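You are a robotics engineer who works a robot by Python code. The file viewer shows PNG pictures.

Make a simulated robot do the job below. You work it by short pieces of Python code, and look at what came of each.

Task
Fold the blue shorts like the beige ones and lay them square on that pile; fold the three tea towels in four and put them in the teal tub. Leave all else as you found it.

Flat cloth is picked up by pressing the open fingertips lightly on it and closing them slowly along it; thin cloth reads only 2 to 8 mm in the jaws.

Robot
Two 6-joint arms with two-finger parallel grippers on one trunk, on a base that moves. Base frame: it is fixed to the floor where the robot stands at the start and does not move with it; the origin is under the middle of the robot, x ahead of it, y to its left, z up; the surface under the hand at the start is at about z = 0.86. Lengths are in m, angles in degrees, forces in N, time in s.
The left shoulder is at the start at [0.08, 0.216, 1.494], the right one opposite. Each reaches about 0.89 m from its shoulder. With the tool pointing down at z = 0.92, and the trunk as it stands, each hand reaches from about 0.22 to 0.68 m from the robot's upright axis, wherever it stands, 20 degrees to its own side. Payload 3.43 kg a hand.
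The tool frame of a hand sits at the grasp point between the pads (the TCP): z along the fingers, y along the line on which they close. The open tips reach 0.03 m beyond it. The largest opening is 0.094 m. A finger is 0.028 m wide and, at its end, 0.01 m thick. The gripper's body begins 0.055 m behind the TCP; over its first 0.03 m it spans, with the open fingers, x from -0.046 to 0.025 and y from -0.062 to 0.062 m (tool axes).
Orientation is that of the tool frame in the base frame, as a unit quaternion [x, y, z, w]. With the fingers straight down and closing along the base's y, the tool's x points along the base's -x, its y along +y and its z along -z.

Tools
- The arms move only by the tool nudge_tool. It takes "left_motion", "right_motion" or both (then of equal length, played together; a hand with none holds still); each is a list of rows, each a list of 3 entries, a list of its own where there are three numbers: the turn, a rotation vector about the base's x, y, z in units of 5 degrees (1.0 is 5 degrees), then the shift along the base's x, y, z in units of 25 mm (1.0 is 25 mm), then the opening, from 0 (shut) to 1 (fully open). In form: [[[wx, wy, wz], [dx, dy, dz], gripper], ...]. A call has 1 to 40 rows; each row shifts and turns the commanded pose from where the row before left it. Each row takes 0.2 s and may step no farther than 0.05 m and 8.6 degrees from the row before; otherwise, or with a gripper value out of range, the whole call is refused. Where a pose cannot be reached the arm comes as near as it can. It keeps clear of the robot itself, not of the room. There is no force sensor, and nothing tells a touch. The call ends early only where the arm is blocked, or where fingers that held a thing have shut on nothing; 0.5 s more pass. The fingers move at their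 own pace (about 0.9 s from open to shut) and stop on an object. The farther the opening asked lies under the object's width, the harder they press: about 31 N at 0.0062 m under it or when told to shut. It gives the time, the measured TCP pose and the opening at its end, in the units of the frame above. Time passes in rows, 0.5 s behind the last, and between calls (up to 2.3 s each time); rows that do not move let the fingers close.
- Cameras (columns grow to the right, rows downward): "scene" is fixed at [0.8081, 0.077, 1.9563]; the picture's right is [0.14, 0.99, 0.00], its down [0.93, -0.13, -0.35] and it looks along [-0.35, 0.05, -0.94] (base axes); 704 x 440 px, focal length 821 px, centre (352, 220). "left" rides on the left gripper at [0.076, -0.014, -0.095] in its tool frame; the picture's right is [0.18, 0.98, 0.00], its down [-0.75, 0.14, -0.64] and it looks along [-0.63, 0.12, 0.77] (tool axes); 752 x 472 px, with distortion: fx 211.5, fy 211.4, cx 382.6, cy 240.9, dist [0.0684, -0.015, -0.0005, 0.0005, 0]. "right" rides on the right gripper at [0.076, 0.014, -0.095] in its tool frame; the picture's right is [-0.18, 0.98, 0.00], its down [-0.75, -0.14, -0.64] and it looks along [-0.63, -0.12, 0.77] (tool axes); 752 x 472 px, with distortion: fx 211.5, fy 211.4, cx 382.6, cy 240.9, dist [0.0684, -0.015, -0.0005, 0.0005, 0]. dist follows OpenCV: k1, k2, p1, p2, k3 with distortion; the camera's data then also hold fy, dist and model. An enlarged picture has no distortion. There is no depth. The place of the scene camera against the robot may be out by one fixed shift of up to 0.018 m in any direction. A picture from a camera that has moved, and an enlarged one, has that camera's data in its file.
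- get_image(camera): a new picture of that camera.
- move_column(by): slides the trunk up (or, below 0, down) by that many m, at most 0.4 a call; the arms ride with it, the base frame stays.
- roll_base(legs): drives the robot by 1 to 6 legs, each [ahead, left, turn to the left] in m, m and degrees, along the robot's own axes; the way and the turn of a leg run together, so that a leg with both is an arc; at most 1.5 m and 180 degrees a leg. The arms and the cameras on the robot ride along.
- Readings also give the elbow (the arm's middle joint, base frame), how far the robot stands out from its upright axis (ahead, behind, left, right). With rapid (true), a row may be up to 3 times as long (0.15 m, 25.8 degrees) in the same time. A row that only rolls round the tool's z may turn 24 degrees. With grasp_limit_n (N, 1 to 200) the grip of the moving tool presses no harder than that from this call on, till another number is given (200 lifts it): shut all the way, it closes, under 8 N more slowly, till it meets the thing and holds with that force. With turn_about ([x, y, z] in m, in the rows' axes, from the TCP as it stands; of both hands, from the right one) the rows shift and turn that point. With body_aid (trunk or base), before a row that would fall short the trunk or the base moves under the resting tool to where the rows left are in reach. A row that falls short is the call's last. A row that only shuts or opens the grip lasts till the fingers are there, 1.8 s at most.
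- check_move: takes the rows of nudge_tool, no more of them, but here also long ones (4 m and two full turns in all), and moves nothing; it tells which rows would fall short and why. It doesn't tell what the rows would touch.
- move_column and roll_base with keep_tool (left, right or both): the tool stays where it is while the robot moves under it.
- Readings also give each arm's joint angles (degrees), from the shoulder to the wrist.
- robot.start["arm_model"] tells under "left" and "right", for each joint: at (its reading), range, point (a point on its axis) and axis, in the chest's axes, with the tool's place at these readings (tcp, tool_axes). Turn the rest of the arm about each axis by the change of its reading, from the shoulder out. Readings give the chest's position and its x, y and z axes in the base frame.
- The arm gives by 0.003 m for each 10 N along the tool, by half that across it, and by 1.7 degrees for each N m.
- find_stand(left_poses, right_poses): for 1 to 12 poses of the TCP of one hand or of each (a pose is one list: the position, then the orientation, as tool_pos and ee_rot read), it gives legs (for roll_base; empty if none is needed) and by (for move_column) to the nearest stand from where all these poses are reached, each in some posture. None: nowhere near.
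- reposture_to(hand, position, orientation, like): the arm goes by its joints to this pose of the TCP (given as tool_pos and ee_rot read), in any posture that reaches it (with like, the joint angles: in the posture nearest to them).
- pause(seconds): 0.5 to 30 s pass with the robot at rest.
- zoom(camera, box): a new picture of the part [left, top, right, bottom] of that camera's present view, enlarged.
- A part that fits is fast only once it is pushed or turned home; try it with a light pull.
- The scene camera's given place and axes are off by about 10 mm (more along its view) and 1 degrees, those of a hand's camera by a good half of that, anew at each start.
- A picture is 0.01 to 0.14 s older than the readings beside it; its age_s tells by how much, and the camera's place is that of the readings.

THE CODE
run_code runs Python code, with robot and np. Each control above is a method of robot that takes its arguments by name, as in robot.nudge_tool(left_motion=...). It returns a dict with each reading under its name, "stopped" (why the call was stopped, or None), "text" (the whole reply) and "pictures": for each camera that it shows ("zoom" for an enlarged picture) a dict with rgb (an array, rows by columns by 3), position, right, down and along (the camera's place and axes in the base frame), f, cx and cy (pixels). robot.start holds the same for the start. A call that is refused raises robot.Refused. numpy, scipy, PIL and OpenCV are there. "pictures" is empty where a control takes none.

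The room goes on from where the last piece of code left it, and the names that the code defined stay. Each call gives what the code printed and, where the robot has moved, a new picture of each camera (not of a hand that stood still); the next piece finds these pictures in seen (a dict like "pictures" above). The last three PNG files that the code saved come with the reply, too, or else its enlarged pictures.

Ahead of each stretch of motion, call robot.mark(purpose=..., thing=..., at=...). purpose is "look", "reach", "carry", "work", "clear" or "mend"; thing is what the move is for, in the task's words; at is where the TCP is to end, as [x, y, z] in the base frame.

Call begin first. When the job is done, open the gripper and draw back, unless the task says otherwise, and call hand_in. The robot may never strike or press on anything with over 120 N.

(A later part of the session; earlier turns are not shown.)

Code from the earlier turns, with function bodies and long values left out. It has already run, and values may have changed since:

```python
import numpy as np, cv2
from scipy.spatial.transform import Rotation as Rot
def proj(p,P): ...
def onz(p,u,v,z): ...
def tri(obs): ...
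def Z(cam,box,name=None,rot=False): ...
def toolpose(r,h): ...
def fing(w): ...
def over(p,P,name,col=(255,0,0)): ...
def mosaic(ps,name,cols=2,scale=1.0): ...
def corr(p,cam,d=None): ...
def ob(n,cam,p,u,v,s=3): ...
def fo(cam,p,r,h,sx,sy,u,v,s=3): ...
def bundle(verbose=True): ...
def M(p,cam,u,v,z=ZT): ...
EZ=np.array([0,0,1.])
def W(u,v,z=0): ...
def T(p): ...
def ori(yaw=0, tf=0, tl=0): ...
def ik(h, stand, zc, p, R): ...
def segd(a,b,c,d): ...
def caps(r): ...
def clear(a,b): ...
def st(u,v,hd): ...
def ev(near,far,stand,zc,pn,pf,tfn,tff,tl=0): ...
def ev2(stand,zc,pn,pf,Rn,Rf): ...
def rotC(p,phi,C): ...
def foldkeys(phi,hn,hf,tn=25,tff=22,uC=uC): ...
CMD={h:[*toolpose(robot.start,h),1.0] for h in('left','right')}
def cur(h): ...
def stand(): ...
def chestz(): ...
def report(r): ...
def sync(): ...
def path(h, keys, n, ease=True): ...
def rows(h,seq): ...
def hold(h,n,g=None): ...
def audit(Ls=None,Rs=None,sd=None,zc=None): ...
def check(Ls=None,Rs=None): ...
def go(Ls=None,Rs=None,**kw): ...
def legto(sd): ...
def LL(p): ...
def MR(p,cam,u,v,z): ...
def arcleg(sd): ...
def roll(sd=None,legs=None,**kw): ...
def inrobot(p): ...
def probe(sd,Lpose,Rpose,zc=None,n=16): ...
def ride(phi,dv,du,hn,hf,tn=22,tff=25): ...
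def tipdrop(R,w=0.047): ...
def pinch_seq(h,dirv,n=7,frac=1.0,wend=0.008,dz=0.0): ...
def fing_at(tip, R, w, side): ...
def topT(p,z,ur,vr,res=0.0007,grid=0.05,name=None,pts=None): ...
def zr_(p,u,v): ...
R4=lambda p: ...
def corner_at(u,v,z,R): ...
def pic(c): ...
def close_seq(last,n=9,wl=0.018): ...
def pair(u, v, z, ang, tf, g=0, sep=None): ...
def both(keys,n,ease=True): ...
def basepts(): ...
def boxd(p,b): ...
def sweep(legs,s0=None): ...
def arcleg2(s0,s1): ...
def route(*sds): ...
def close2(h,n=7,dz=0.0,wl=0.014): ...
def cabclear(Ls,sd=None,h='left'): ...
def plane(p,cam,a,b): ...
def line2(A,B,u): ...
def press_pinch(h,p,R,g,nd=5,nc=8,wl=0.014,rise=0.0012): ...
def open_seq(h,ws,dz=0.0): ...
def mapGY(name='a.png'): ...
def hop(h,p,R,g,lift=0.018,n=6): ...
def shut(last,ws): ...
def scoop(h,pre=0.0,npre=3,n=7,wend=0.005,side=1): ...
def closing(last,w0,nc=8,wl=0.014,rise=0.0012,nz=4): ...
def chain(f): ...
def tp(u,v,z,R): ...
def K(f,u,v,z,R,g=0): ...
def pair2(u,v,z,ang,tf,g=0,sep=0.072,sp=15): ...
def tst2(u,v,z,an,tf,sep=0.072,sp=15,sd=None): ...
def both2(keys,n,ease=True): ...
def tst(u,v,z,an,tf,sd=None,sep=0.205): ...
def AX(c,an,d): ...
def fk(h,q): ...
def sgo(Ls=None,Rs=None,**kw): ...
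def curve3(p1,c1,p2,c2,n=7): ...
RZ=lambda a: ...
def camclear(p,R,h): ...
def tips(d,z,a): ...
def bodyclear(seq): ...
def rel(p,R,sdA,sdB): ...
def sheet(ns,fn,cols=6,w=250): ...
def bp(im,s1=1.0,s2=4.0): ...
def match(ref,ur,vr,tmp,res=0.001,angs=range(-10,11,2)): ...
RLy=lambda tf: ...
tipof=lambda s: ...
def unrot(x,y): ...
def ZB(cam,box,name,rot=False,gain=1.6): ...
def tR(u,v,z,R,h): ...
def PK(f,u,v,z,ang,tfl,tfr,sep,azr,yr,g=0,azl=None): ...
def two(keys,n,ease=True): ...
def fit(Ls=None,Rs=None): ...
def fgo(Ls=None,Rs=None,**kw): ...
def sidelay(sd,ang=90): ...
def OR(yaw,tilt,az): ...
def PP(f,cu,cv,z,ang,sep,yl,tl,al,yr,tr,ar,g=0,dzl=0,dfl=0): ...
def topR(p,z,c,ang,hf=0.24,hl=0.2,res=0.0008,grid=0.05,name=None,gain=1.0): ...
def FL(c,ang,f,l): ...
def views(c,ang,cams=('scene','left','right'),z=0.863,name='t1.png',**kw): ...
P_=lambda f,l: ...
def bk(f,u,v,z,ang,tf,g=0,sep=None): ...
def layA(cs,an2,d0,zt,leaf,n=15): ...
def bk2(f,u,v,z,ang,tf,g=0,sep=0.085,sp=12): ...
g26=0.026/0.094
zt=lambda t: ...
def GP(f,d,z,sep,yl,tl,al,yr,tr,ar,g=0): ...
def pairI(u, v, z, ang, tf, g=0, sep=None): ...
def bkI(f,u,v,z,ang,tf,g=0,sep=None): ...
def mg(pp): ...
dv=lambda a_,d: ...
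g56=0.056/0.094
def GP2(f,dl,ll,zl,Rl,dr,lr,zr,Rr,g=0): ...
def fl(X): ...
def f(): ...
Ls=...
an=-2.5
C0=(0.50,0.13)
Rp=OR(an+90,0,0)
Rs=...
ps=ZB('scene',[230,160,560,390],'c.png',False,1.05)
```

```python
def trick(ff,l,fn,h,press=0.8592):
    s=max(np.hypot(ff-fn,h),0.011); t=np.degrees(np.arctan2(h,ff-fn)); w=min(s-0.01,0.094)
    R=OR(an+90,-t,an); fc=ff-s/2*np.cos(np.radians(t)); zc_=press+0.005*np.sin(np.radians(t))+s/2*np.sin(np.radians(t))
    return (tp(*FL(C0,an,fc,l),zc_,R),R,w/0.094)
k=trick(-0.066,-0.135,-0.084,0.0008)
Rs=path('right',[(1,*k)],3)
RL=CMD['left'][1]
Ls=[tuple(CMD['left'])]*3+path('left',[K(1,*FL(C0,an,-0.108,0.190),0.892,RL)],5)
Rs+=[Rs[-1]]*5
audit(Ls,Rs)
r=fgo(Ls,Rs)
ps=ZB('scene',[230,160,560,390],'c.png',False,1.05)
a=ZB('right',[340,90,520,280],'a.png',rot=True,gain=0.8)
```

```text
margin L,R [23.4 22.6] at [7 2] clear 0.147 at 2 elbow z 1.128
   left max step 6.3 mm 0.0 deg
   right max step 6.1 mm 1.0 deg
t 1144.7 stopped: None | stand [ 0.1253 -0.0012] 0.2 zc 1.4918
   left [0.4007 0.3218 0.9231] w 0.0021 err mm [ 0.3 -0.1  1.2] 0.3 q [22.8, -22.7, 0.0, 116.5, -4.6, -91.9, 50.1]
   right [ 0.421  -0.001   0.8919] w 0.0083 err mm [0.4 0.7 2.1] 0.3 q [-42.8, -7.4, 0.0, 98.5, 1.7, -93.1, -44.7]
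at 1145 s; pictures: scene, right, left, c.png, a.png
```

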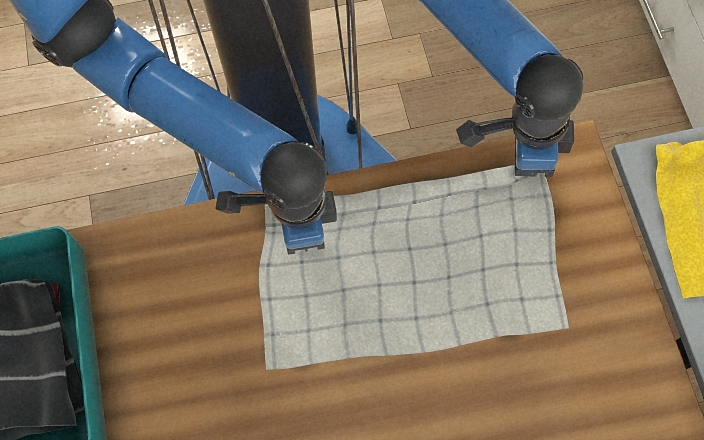

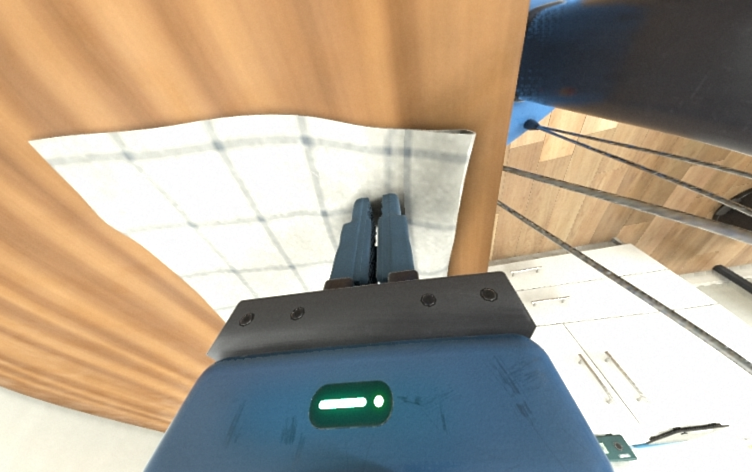

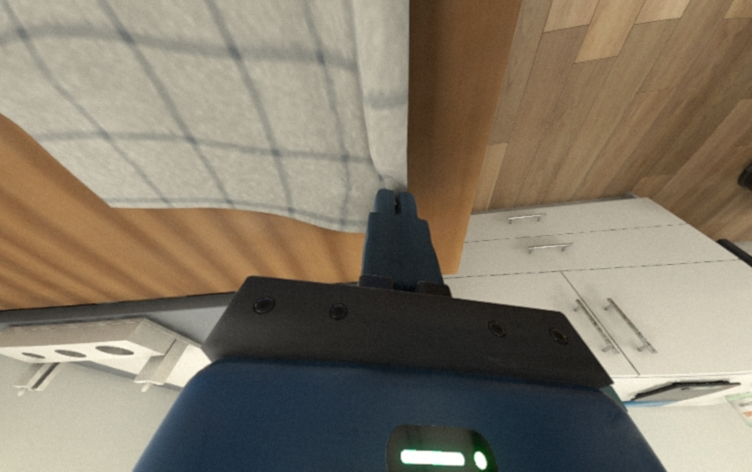

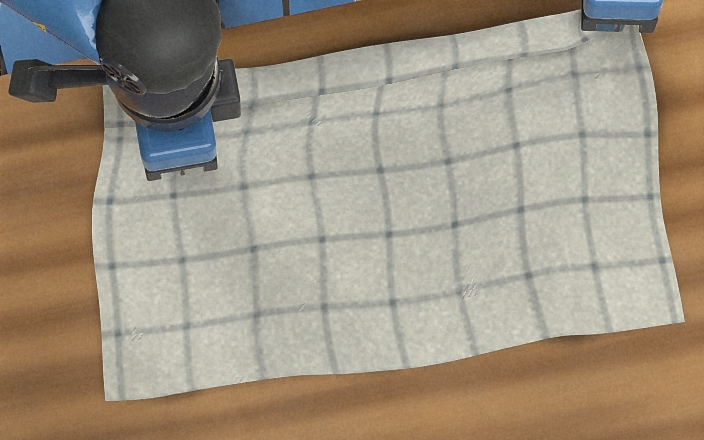

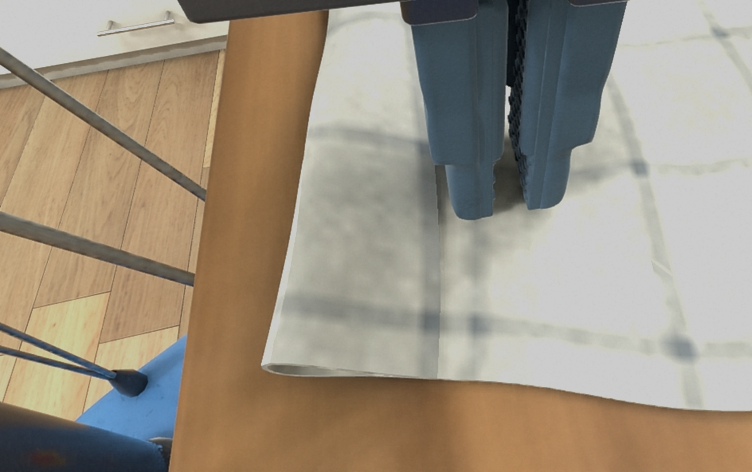

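```python
pts=np.array([(-0.084,0.0008),(-0.098,0.0008),(-0.108,0.006),(-0.122,0.0125),(-0.145,0.013),(-0.165,0.003)])
s_=np.r_[0,np.cumsum(np.linalg.norm(np.diff(pts,axis=0),axis=1))]; ss=np.linspace(0,s_[-1],19)[1:]
Rs=[trick(-0.066,-0.135,np.interp(x,s_,pts[:,0]),np.interp(x,s_,pts[:,1])) for x in ss]
audit(None,Rs)
robot.mark(purpose='mend',thing='white checked tea towel: roll its hem open',at=LL(Rs[-1][0]))
r=fgo(None,Rs)
ps=ZB('scene',[230,160,560,390],'c.png',False,1.05)
a=ZB('right',[300,90,560,280],'a.png',rot=True,gain=0.8)
```

```text
margin L,R [23.4 15.3] at [0 8] clear 0.157 at 17 elbow z 1.128
   right max step 3.3 mm 3.2 deg
t 1150.0 stopped: None | stand [ 0.1253 -0.0012] 0.2 zc 1.4918
   left [0.4008 0.3226 0.9228] w 0.0021 err mm [0.3 0.7 0.9] 0.3 q [22.9, -22.6, 0.0, 116.4, -4.7, -91.9, 50.1]
   right [3.796e-01 6.000e-04 8.929e-01] w 0.0881 err mm [-0.1  0.4  2.1] 0.4 q [-49.2, -12.2, 0.0, 103.1, 1.4, -92.0, -38.6]
at 1150 s; pictures: scene, right, c.png, a.png
```

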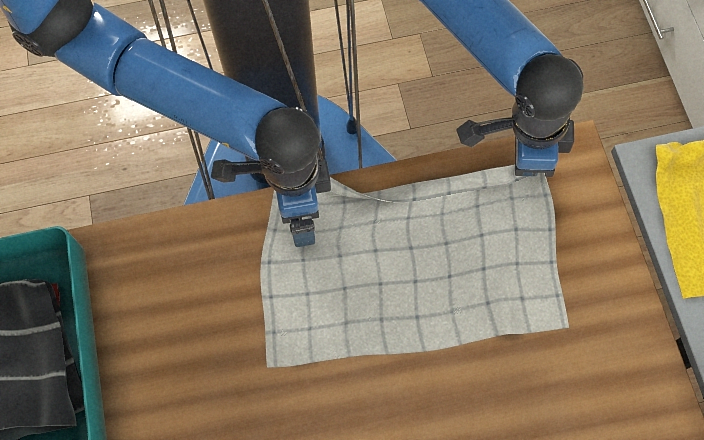

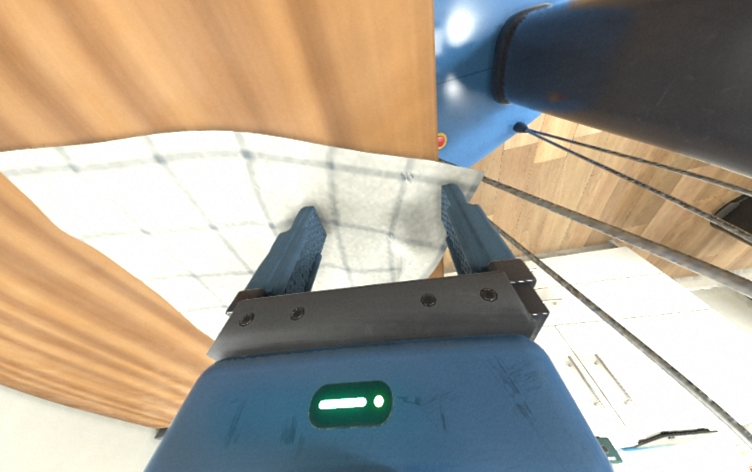

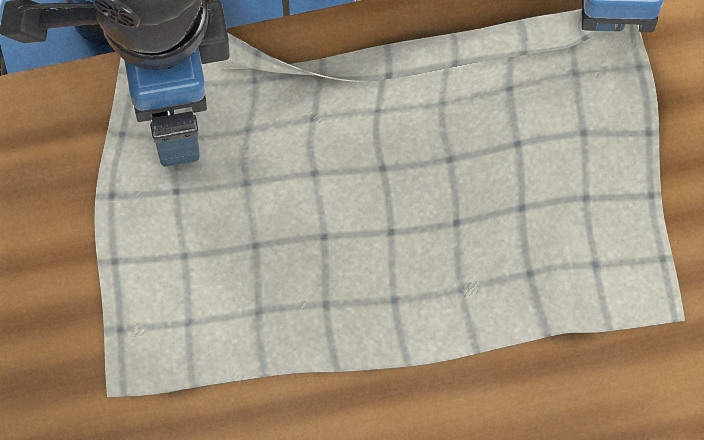

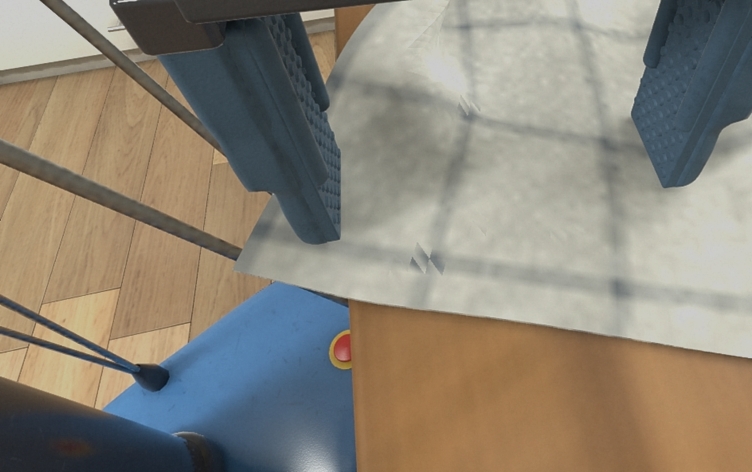

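```python
Ls=path('left',[K(0.6,*FL(C0,an,-0.110,0.178),0.882,RL,0.1),K(1,*FL(C0,an,-0.112,0.177),0.882,RL,g26)],4)
def f():
    CMD['left']=list(Ls[-1])
    return path('left',[K(0.22,*FL(C0,an,-0.112,0.172),0.925,OR(60,4,60),g26),K(0.75,*FL(C0,an,-0.075,0.04),0.915,OR(10,2,0),0.1),K(1,*FL(C0,an,-0.07,0.015),0.88,OR(an,0,0),0.0)],14,ease=False)
Ls+=chain(f); audit(Ls,None)
robot.mark(purpose='mend',thing='white checked tea towel: iron its hem',at=LL(Ls[-1][0]))
r=fgo(Ls,None)
ps=ZB('scene',[230,160,560,390],'c.png',False,1.05)
views(C0,an,cams=('scene','left'),hf=0.2,hl=0.25,res=0.0007,gain=1.0,grid=0.025,z=0.865)
```

```text
margin L,R [19.  23.4] at [14  0] clear 0.028 at 17 elbow z 1.13
   left max step 24.3 mm 7.7 deg
Traceback (most recent call last):
  File "code406", line 8, in <module>
    r=fgo(Ls,None)
  File "code241", line 17, in fgo
    a,b=fit(Ls,Rs); return _sgo(a,b,**kw)
                           ~~~~^^^^^^^^^^
  File "code125", line 6, in sgo
    if 'every row is in reach' not in t: raise RuntimeError(t[:600])
                                         ^^^^^^^^^^^^^^^^^^^^^^^^^^^
RuntimeError: left hand would fall short: row 7 (row 7: the arm would meet the robot's body; short by 0.007 m and 4.0 degrees; another posture of the arm reaches the last pose; with body_aid the robot looks for a place from which the rows are in reach)
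at 1150 s; pictures: scene
```

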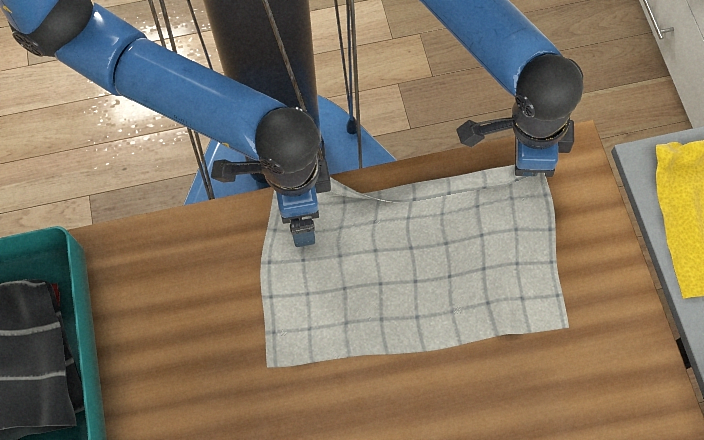

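```python
def mk():
    L0=path('left',[K(0.6,*FL(C0,an,-0.110,0.178),0.882,RL,0.1),K(1,*FL(C0,an,-0.112,0.177),0.882,RL,g26)],4)
    CMD['left']=list(L0[-1])
    L1_=path('left',[K(0.22,*FL(C0,an,-0.106,0.172),0.922,OR(60,9,130),g26),K(0.75,*FL(C0,an,-0.072,0.04),0.915,OR(10,4,130),0.1),K(1,*FL(C0,an,-0.07,0.015),0.88,OR(an,0,0),0.0)],14,ease=False)
    CMD['left']=list(L1_[-1])
    L2_=path('left',[K(0.1,*FL(C0,an,-0.072,0.012),0.863,OR(an,0,0)),K(0.22,*FL(C0,an,-0.105,0.015),0.869,OR(an,0,0)),K(0.35,*FL(C0,an,-0.135,0.03),0.865,OR(an,3,130)),K(1,*FL(C0,an,-0.135,0.225),0.868,OR(an,13,130))],22,ease=False)
    return L0+L1_,L2_
LA,LB=chain(mk)
x,_=fit(LA+LB,None); print(len(x),robot.check_move(left_motion=rows('left',x[:40]))['text'][:300]); audit(LA+LB,None)
```

```text
40 every row is in reach
margin L,R [12.1 23.4] at [6 0] clear 0.021 at 22 elbow z 1.13
   left max step 23.7 mm 7.8 deg
at 1150 s; pictures: scene
```

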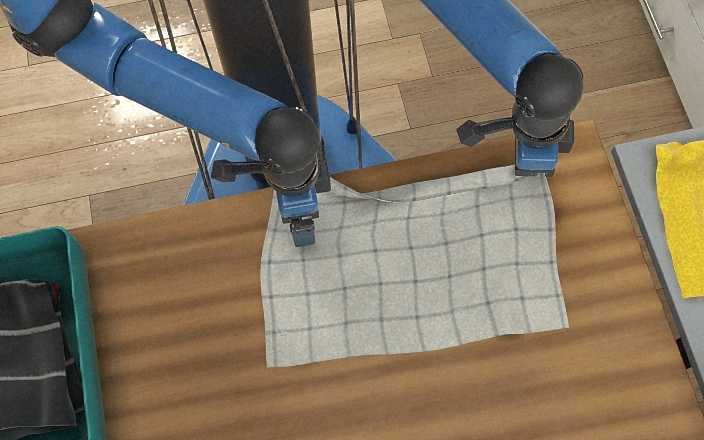

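```python
robot.mark(purpose='mend',thing='white checked tea towel: iron its hem',at=LL(LA[-1][0]))
r=fgo(LA,None)
ps=ZB('scene',[230,160,560,390],'c.png',False,1.05)
views(C0,an,cams=('scene','left'),hf=0.2,hl=0.25,res=0.0007,gain=1.0,grid=0.025,z=0.865)
```

```text
t 1154.1 stopped: None | stand [ 0.1253 -0.0012] 0.2 zc 1.4918
   left [0.4298 0.1484 0.9108] w 0.0 err mm [-0.9  0.2  0.8] 0.5 q [-18.4, -18.8, 0.0, 111.7, -0.6, -92.8, 15.6]
   right [3.794e-01 6.000e-04 8.928e-01] w 0.0884 err mm [-0.3  0.4  2. ] 0.3 q [-49.2, -12.2, 0.0, 103.1, 1.3, -92.0, -38.5]
at 1154 s; pictures: scene, left, c.png, t1.png
```

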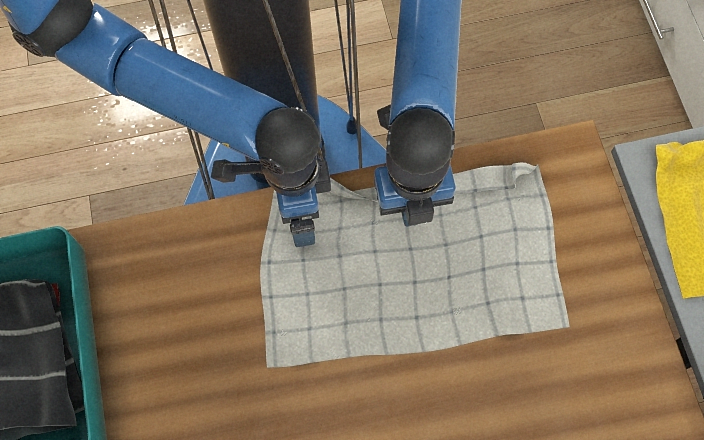

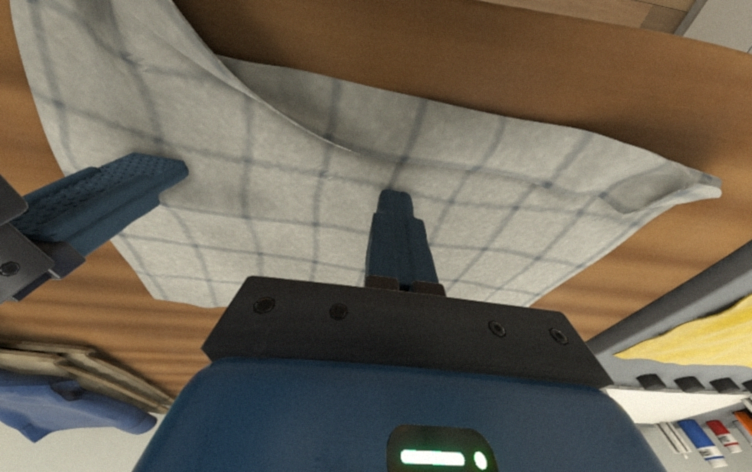

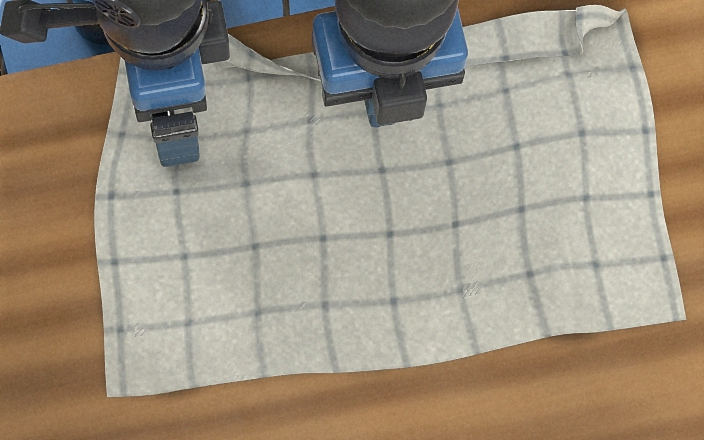

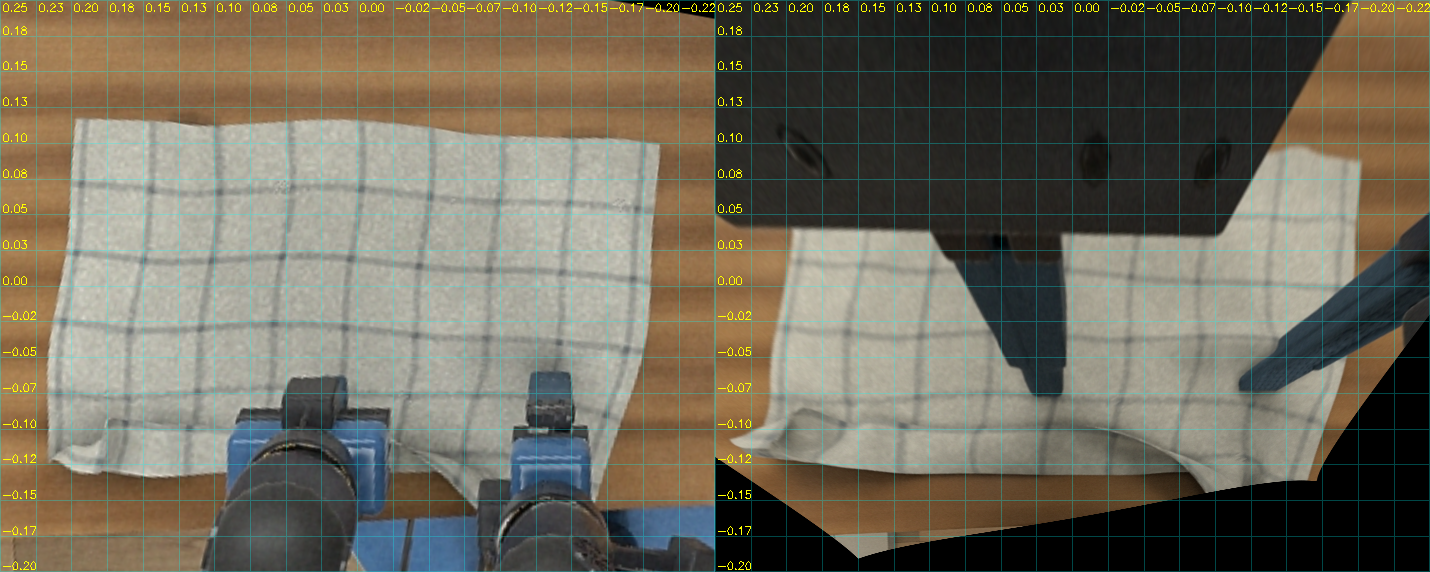

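```python
Ls=path('left',[K(0.1,*FL(C0,an,-0.076,-0.022),0.8655,OR(an,10,-92)),K(0.2,*FL(C0,an,-0.108,-0.025),0.868,OR(an,10,-92)),K(0.3,*FL(C0,an,-0.14,-0.017),0.869,OR(an,9,-92)),K(0.4,*FL(C0,an,-0.148,0.02),0.8655,OR(an,3,-130)),K(0.7,*FL(C0,an,-0.148,0.13),0.866,OR(an,7,150)),K(1,*FL(C0,an,-0.148,0.235),0.868,OR(an,14,135))],28,ease=False)
audit(Ls,None)
robot.mark(purpose='mend',thing='white checked tea towel: stroke its hem flat',at=LL(Ls[-1][0]))
r=fgo(Ls,None)
ps=ZB('scene',[240,130,590,390],'c.png',False,1.05)
```

```text
margin L,R [22.  23.4] at [23  0] clear 0.0 at 5 elbow z 1.13
   left max step 17.3 mm 5.1 deg
Traceback (most recent call last):
  File "code409", line 5, in <module>
    r=fgo(Ls,None)
  File "code241", line 17, in fgo
    a,b=fit(Ls,Rs); return _sgo(a,b,**kw)
                           ~~~~^^^^^^^^^^
  File "code125", line 6, in sgo
    if 'every row is in reach' not in t: raise RuntimeError(t[:600])
                                         ^^^^^^^^^^^^^^^^^^^^^^^^^^^
RuntimeError: left hand would fall short: row 25, 26, 27, 28 (row 25: the arm would meet the robot's body; short by 0.005 m and 0.0 degrees; no clear posture reaches the last pose from here; it does with the base 0.0 m ahead and 0.1 to the left; it does with the tool turned by [-11.0, 10.0, 4.0] degrees about the base axes; with body_aid the robot looks for a place from which the rows are in reach)
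at 1154 s; pictures: scene
```

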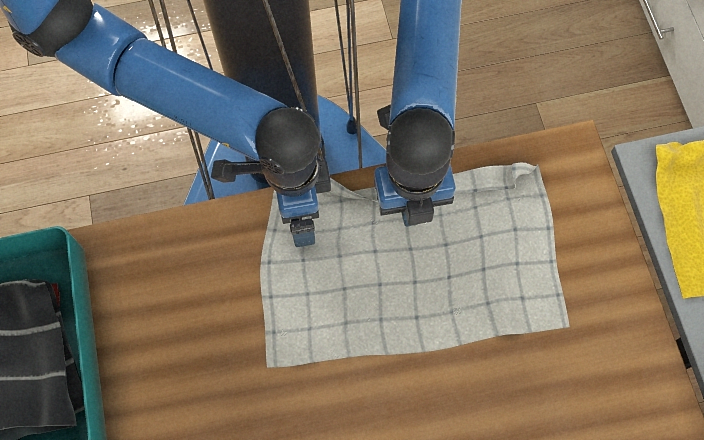

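```python
Ls=path('left',[K(0.1,*FL(C0,an,-0.076,-0.021),0.8655,OR(an,11,-92)),K(0.2,*FL(C0,an,-0.108,-0.023),0.868,OR(an,11,-92)),K(0.3,*FL(C0,an,-0.14,-0.015),0.869,OR(an,9,-92)),K(0.4,*FL(C0,an,-0.148,0.02),0.8655,OR(an,3,-130)),K(0.7,*FL(C0,an,-0.148,0.13),0.867,OR(an,11,150)),K(1,*FL(C0,an,-0.15,0.235),0.8705,OR(an,24,135))],28,ease=False)
audit(Ls,None)
r=fgo(Ls,None)
ps=ZB('scene',[240,130,590,390],'c.png',False,1.05)
```

```text
margin L,R [17.3 23.4] at [24  0] clear 0.004 at 5 elbow z 1.13
   left max step 16.8 mm 5.6 deg
t 1160.3 stopped: None | stand [ 0.1253 -0.0012] 0.2 zc 1.4918
   left [0.3695 0.3641 0.8997] w 0.0 err mm [0.3 1.4 1.8] 0.3 q [20.3, -18.0, 0.0, 105.8, -22.1, -97.6, -24.0]
   right [3.794e-01 6.000e-04 8.928e-01] w 0.0884 err mm [-0.3  0.4  2. ] 0.3 q [-49.2, -12.2, 0.0, 103.1, 1.3, -92.0, -38.5]
at 1160 s; pictures: scene, left, c.png
```

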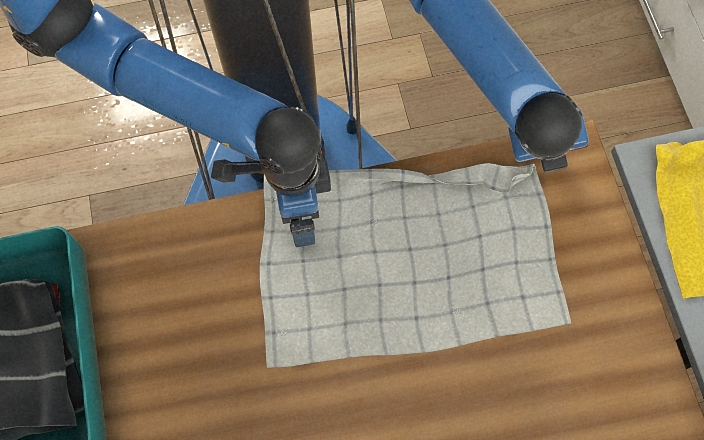

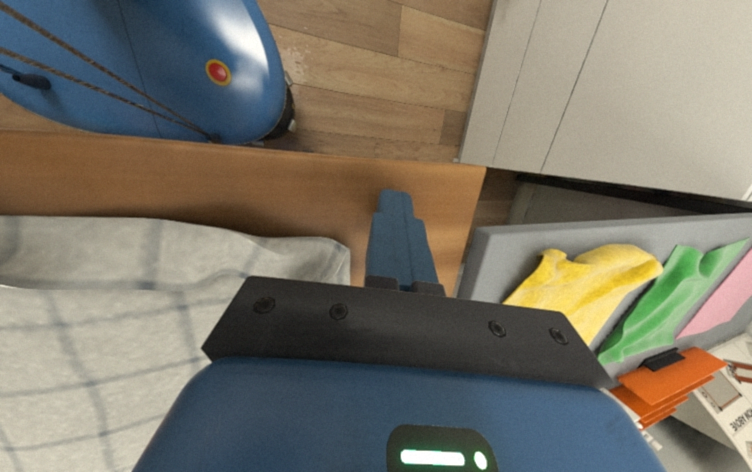

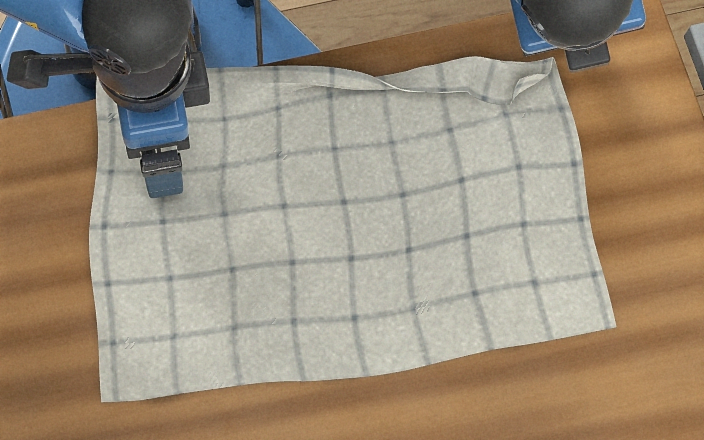

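```python
ps=ZB('scene',[350,145,560,225],'c.png',False,1.05)
b=ZB('left',[0,170,400,400],'b.png',rot=False,gain=1.35)
views(C0,an,cams=('scene','left'),hf=0.2,hl=0.26,res=0.0007,gain=1.0,grid=0.025,z=0.866)
```

```text
at 1160 s; pictures: c.png, b.png, t1.png
```

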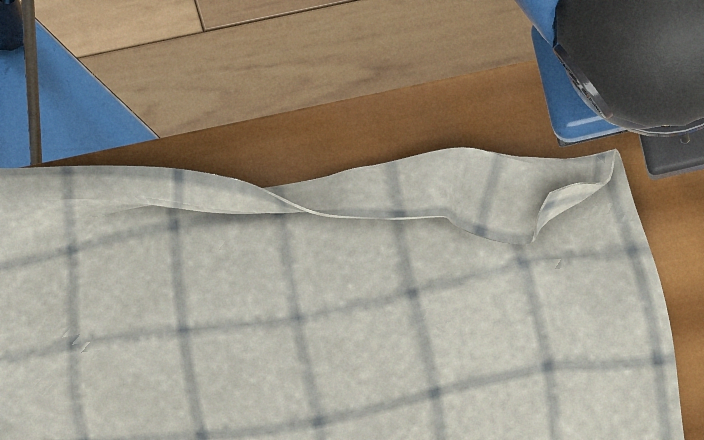

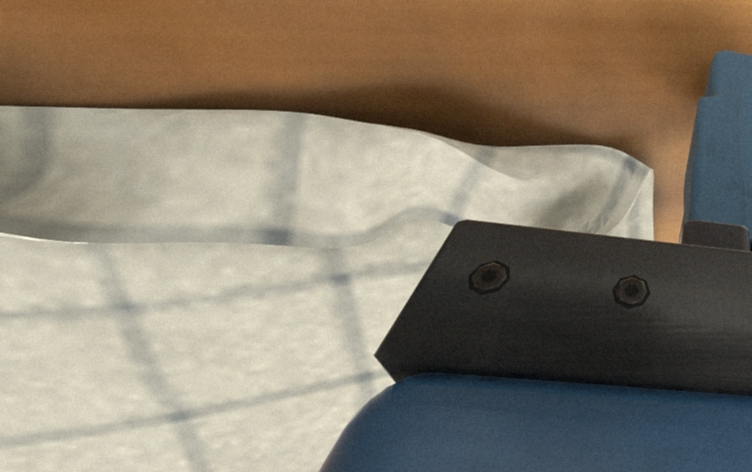

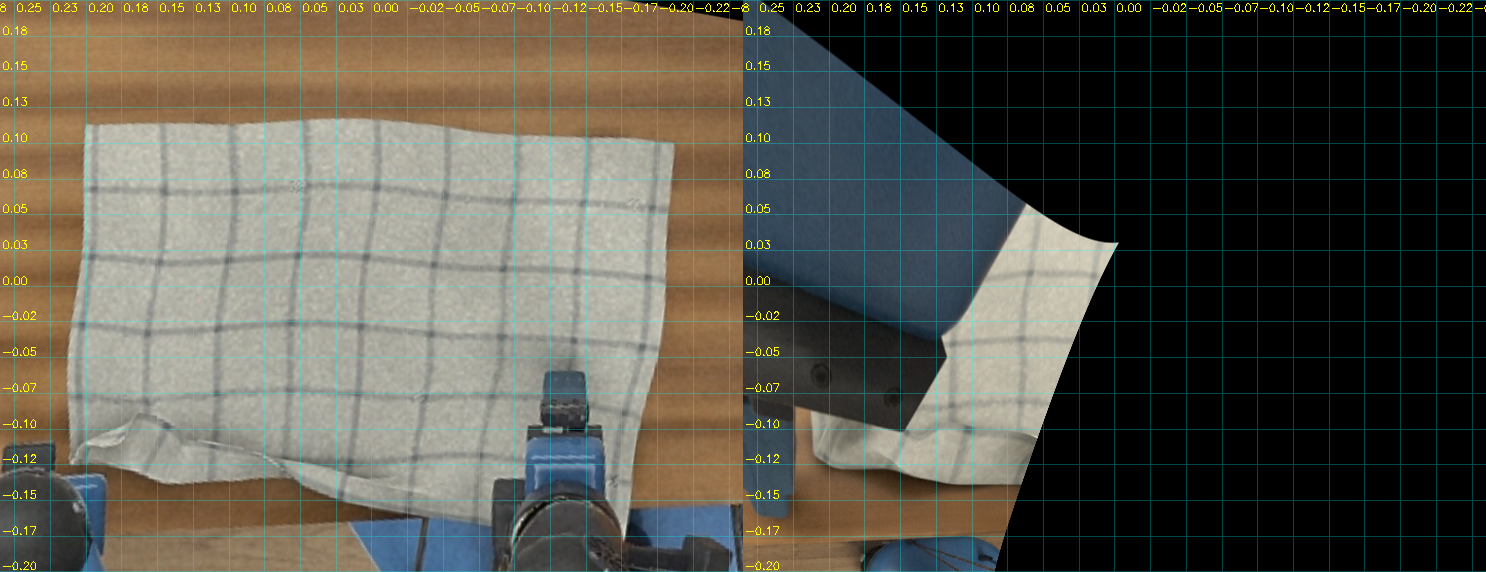

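```python
def trickL(ff,l,fn,h,press=0.8592):
    p,R,g=trick(ff,l,fn,h,press); return (p,R*Rot.from_euler('z',180,degrees=True),g)
k0=trickL(-0.058,0.158,-0.074,0.0008)
Ls=path('left',[K(0.25,*FL(C0,an,-0.13,0.225),0.91,OR(-22,20,140),0.03),K(0.78,*FL(C0,an,-0.064,0.165),0.905,OR(-85,4,170),0.06),(0.93,k0[0]+EZ*0.008,k0[1],k0[2]),(1,*k0)],16,ease=False)
pts=np.array([(-0.074,0.0008),(-0.09,0.002),(-0.104,0.007),(-0.12,0.0125),(-0.143,0.012),(-0.162,0.002)])
s_=np.r_[0,np.cumsum(np.linalg.norm(np.diff(pts,axis=0),axis=1))]; ss=np.linspace(0,s_[-1],17)[1:]
Ls+=[trickL(-0.058,0.158,np.interp(x,s_,pts[:,0]),np.interp(x,s_,pts[:,1])) for x in ss]
audit(Ls,None); print(ik('left',stand(),chestz(),*Ls[-1][:2])['q'])
robot.mark(purpose='mend',thing='white checked tea towel: roll its corner open',at=LL(Ls[-1][0]))
r=fgo(Ls,None)
ps=ZB('scene',[240,130,590,390],'c.png',False,1.05)
b=ZB('left',[200,60,560,290],'b.png',rot=True,gain=1.35)
```

```text
margin L,R [ 9.8 23.4] at [3 0] clear 0.157 at 23 elbow z 1.13
   left max step 19.1 mm 9.1 deg
[  21.32303044  -22.45222751    0.          110.51103091   -0.44854541
  -89.06513101 -114.01177335]
t 1167.6 stopped: None | stand [ 0.1253 -0.0012] 0.2 zc 1.4918
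   left [0.3975 0.2944 0.8919] w 0.0941 err mm [-0.2  1.8  1.6] 0.7 q [20.7, -22.9, 0.0, 111.1, 0.0, -88.9, -113.0]
   right [3.794e-01 5.000e-04 8.928e-01] w 0.0884 err mm [-0.3  0.3  2. ] 0.3 q [-49.2, -12.2, 0.0, 103.1, 1.3, -92.0, -38.5]
at 1168 s; pictures: scene, left, c.png, b.png
```

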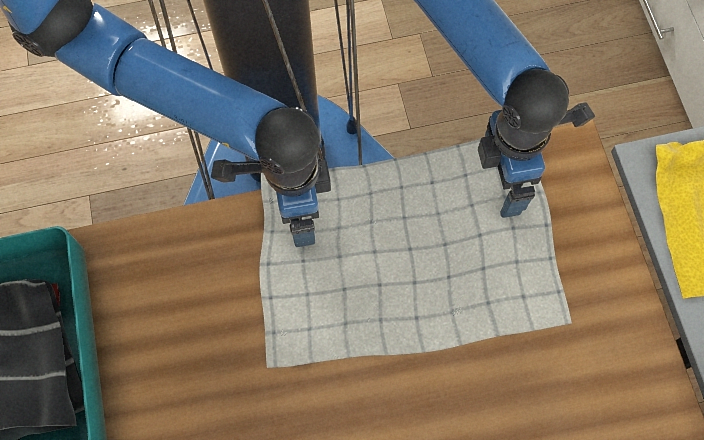

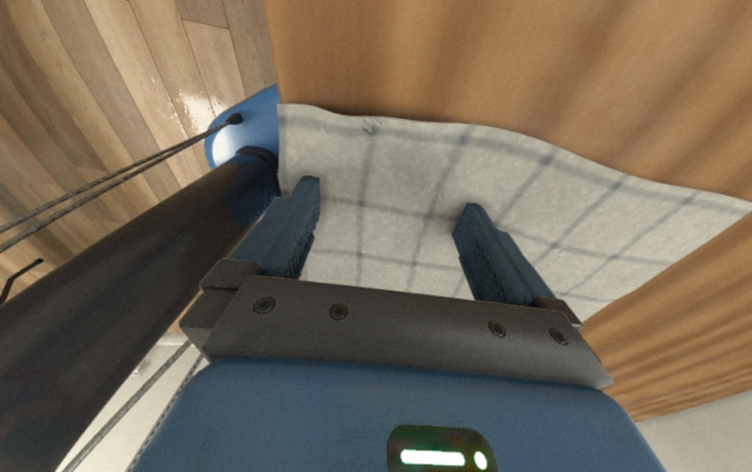

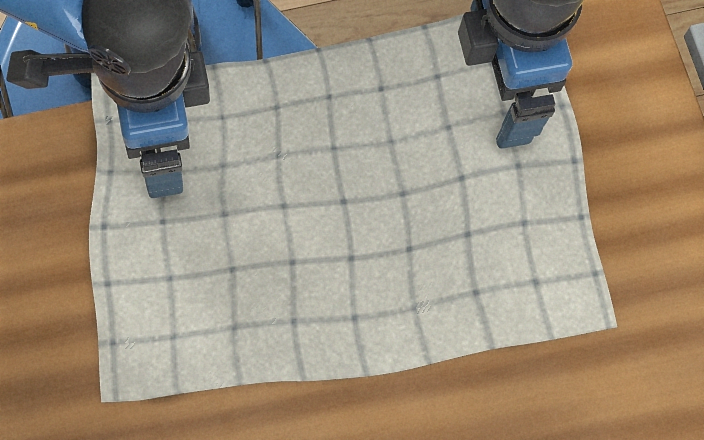

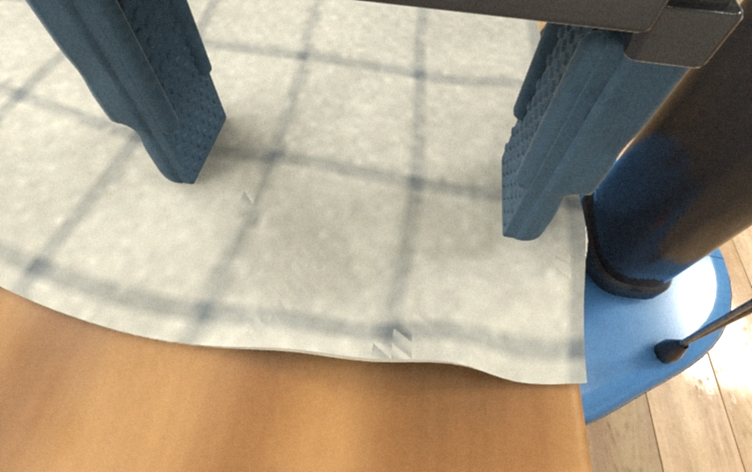

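```python
an1=an-1.5; cp=FL(C0,an,-0.038,0.0075); SEP=0.315
up=lambda h:(0.3,CMD[h][0]+EZ*0.018,CMD[h][1],CMD[h][2])
Ls,Rs=two([(up('left'),up('right')),bk(1,*cp,0.885,an1,0,g56)],8,ease=False)
audit(Ls,Rs)
robot.mark(purpose='reach',thing='white checked tea towel: its middle line',at=LL(Ls[-1][0]))
r=fgo(Ls,Rs)
views(cp,an1,hf=0.18,hl=0.25,res=0.0009,gain=0.95,grid=0.025)
```

```text
margin L,R [20.1 19.4] at [7 5] clear 0.167 at 1 elbow z 1.128
   left max step 21.9 mm 0.5 deg
   right max step 21.4 mm 0.7 deg
t 1169.8 stopped: None | stand [ 0.1253 -0.0012] 0.2 zc 1.4918
   left [0.4737 0.2974 0.9161] w 0.0559 err mm [0.2 1.2 1.1] 0.5 q [16.0, -12.0, 0.0, 107.1, 0.3, -95.0, -109.7]
   right [ 0.4512 -0.0186  0.9156] w 0.0556 err mm [-0.1 -0.7  0.6] 0.5 q [-37.7, -6.7, 0.0, 102.1, 0.0, -95.8, -48.5]
at 1170 s; pictures: scene, right, left, t1.png
```

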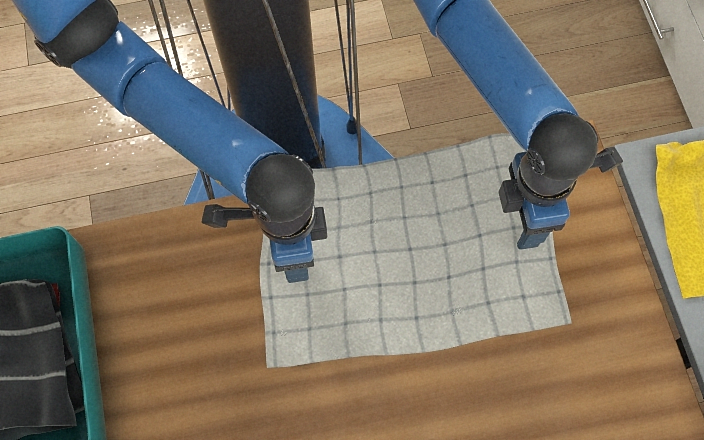

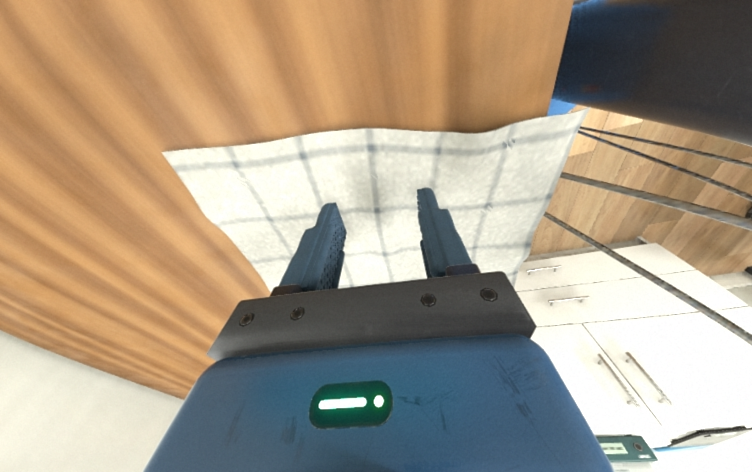

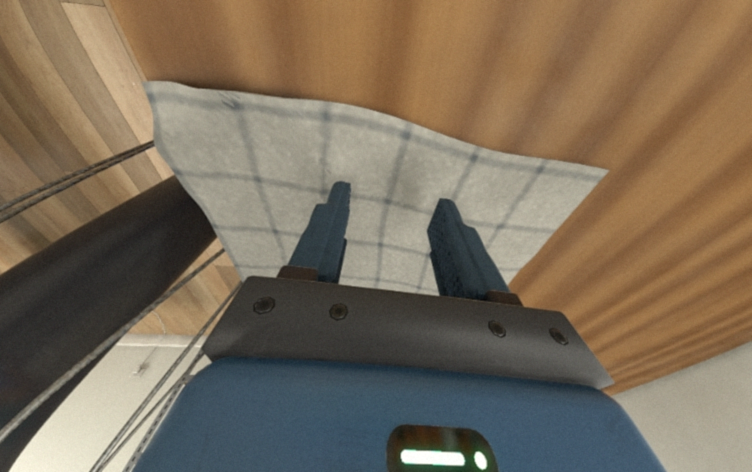

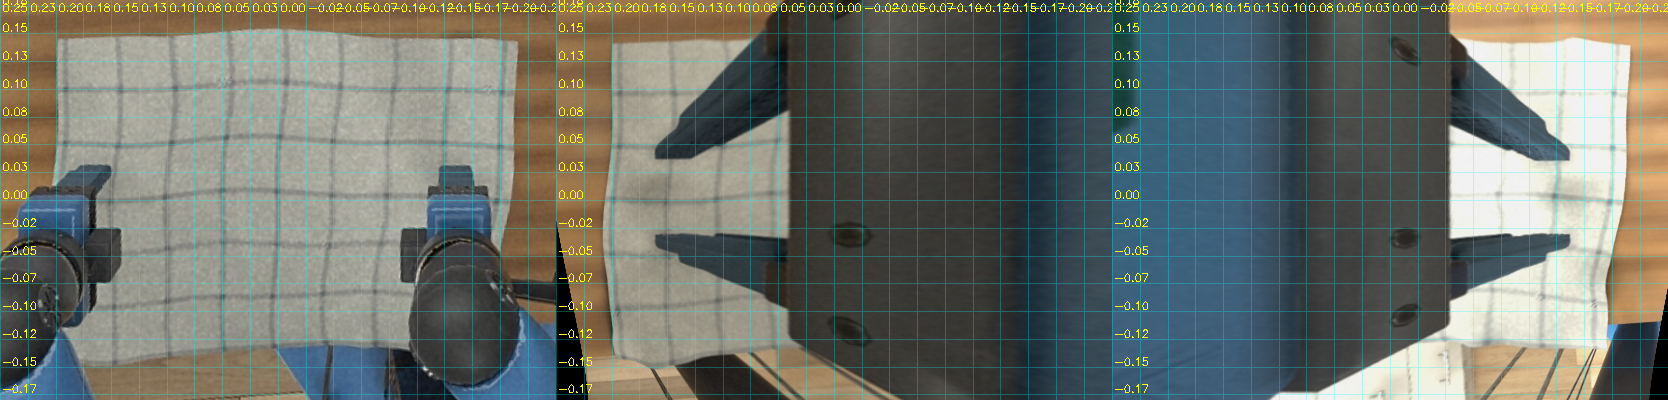

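```python
(pl_,Rl_,_),(pr_,Rr_,_)=pair(*cp,0.8585,an1,0,g56)
Ls=press_pinch('left',pl_,Rl_,g56,nd=4,nc=9,rise=0.0008); Rs=press_pinch('right',pr_,Rr_,g56,nd=4,nc=9,rise=0.0008)
robot.mark(purpose='reach',thing='white checked tea towel: pinch its middle line',at=LL(pl_))
r=fgo(Ls,Rs)
```

```text
t 1175.5 stopped: None | stand [ 0.1253 -0.0012] 0.2 zc 1.4917
   left [0.4731 0.2973 0.8916] w 0.0021 err mm [-0.4  1.   2.3] 0.4 q [15.7, -12.0, 0.0, 102.7, 0.0, -90.4, -109.4]
   right [ 0.4517 -0.0182  0.8914] w 0.0021 err mm [ 0.3 -0.2  2.1] 0.4 q [-37.9, -6.5, 0.0, 97.6, -0.2, -91.2, -48.3]
at 1176 s; pictures: scene, right, left
```

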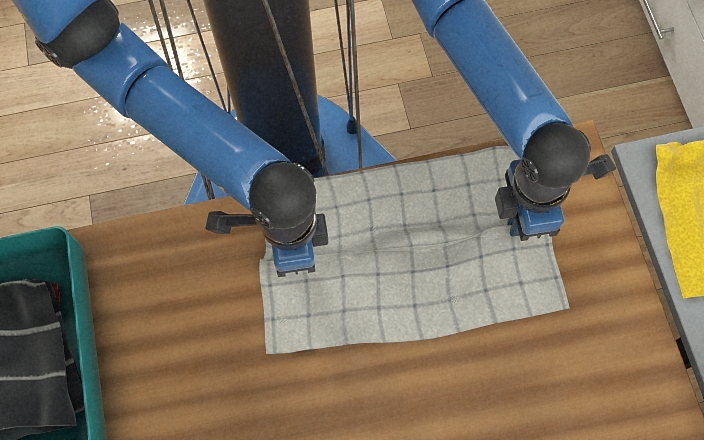

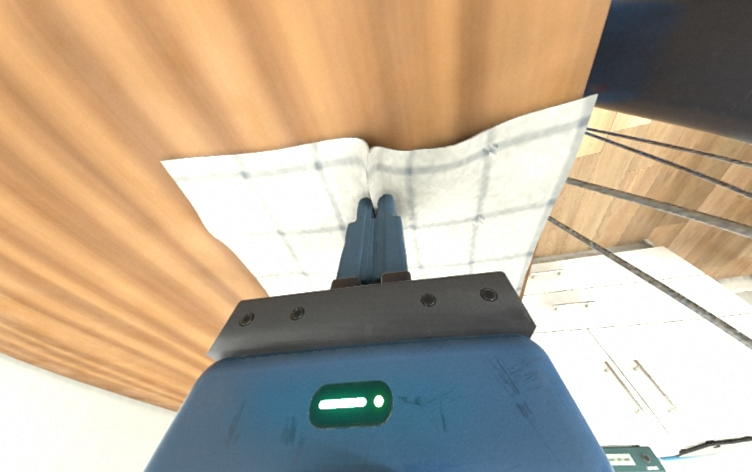

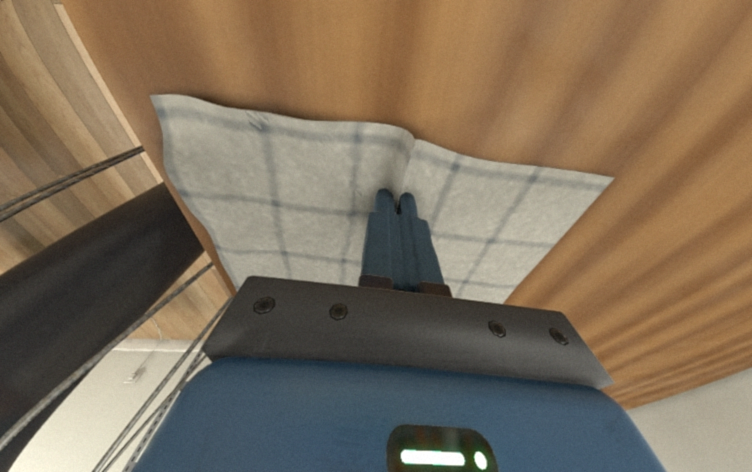

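```python
cs=(0.595,0.048); a1=35; SEP=0.321
Ls,Rs=two([bk(0.42,0.53,0.125,0.95,6,8,0,0.318),bk(1,*AX(cs,a1,0.08),1.03,a1,22)],16)
audit(Ls,Rs)
robot.mark(purpose='work',thing='white checked tea towel: first fold',at=LL(Ls[-1][0]))
r=fgo(Ls,Rs)
a=ZB('right',[330,60,500,290],'a.png',rot=False,gain=0.9)
b=ZB('left',[280,50,450,290],'b.png',rot=False,gain=1.4)
```

```text
margin L,R [13.2 16.1] at [15  7] clear 0.197 at 0 elbow z 1.128
   left max step 16.1 mm 4.1 deg
   right max step 27.3 mm 4.1 deg
t 1179.3 stopped: None | stand [ 0.1253 -0.0012] 0.2 zc 1.4918
   left [0.5601 0.2196 1.0595] w 0.0021 err mm [0.8 0.8 1.7] 0.4 q [-9.0, -5.9, 0.0, 124.9, -15.6, -102.0, -51.6]
   right [ 0.7436 -0.0446  1.059 ] w 0.0021 err mm [ 0.3 -0.5  1.2] 0.2 q [-14.4, 23.7, 0.0, 86.4, 7.3, -89.3, -109.3]
at 1180 s; pictures: scene, right, left, a.png, b.png
```

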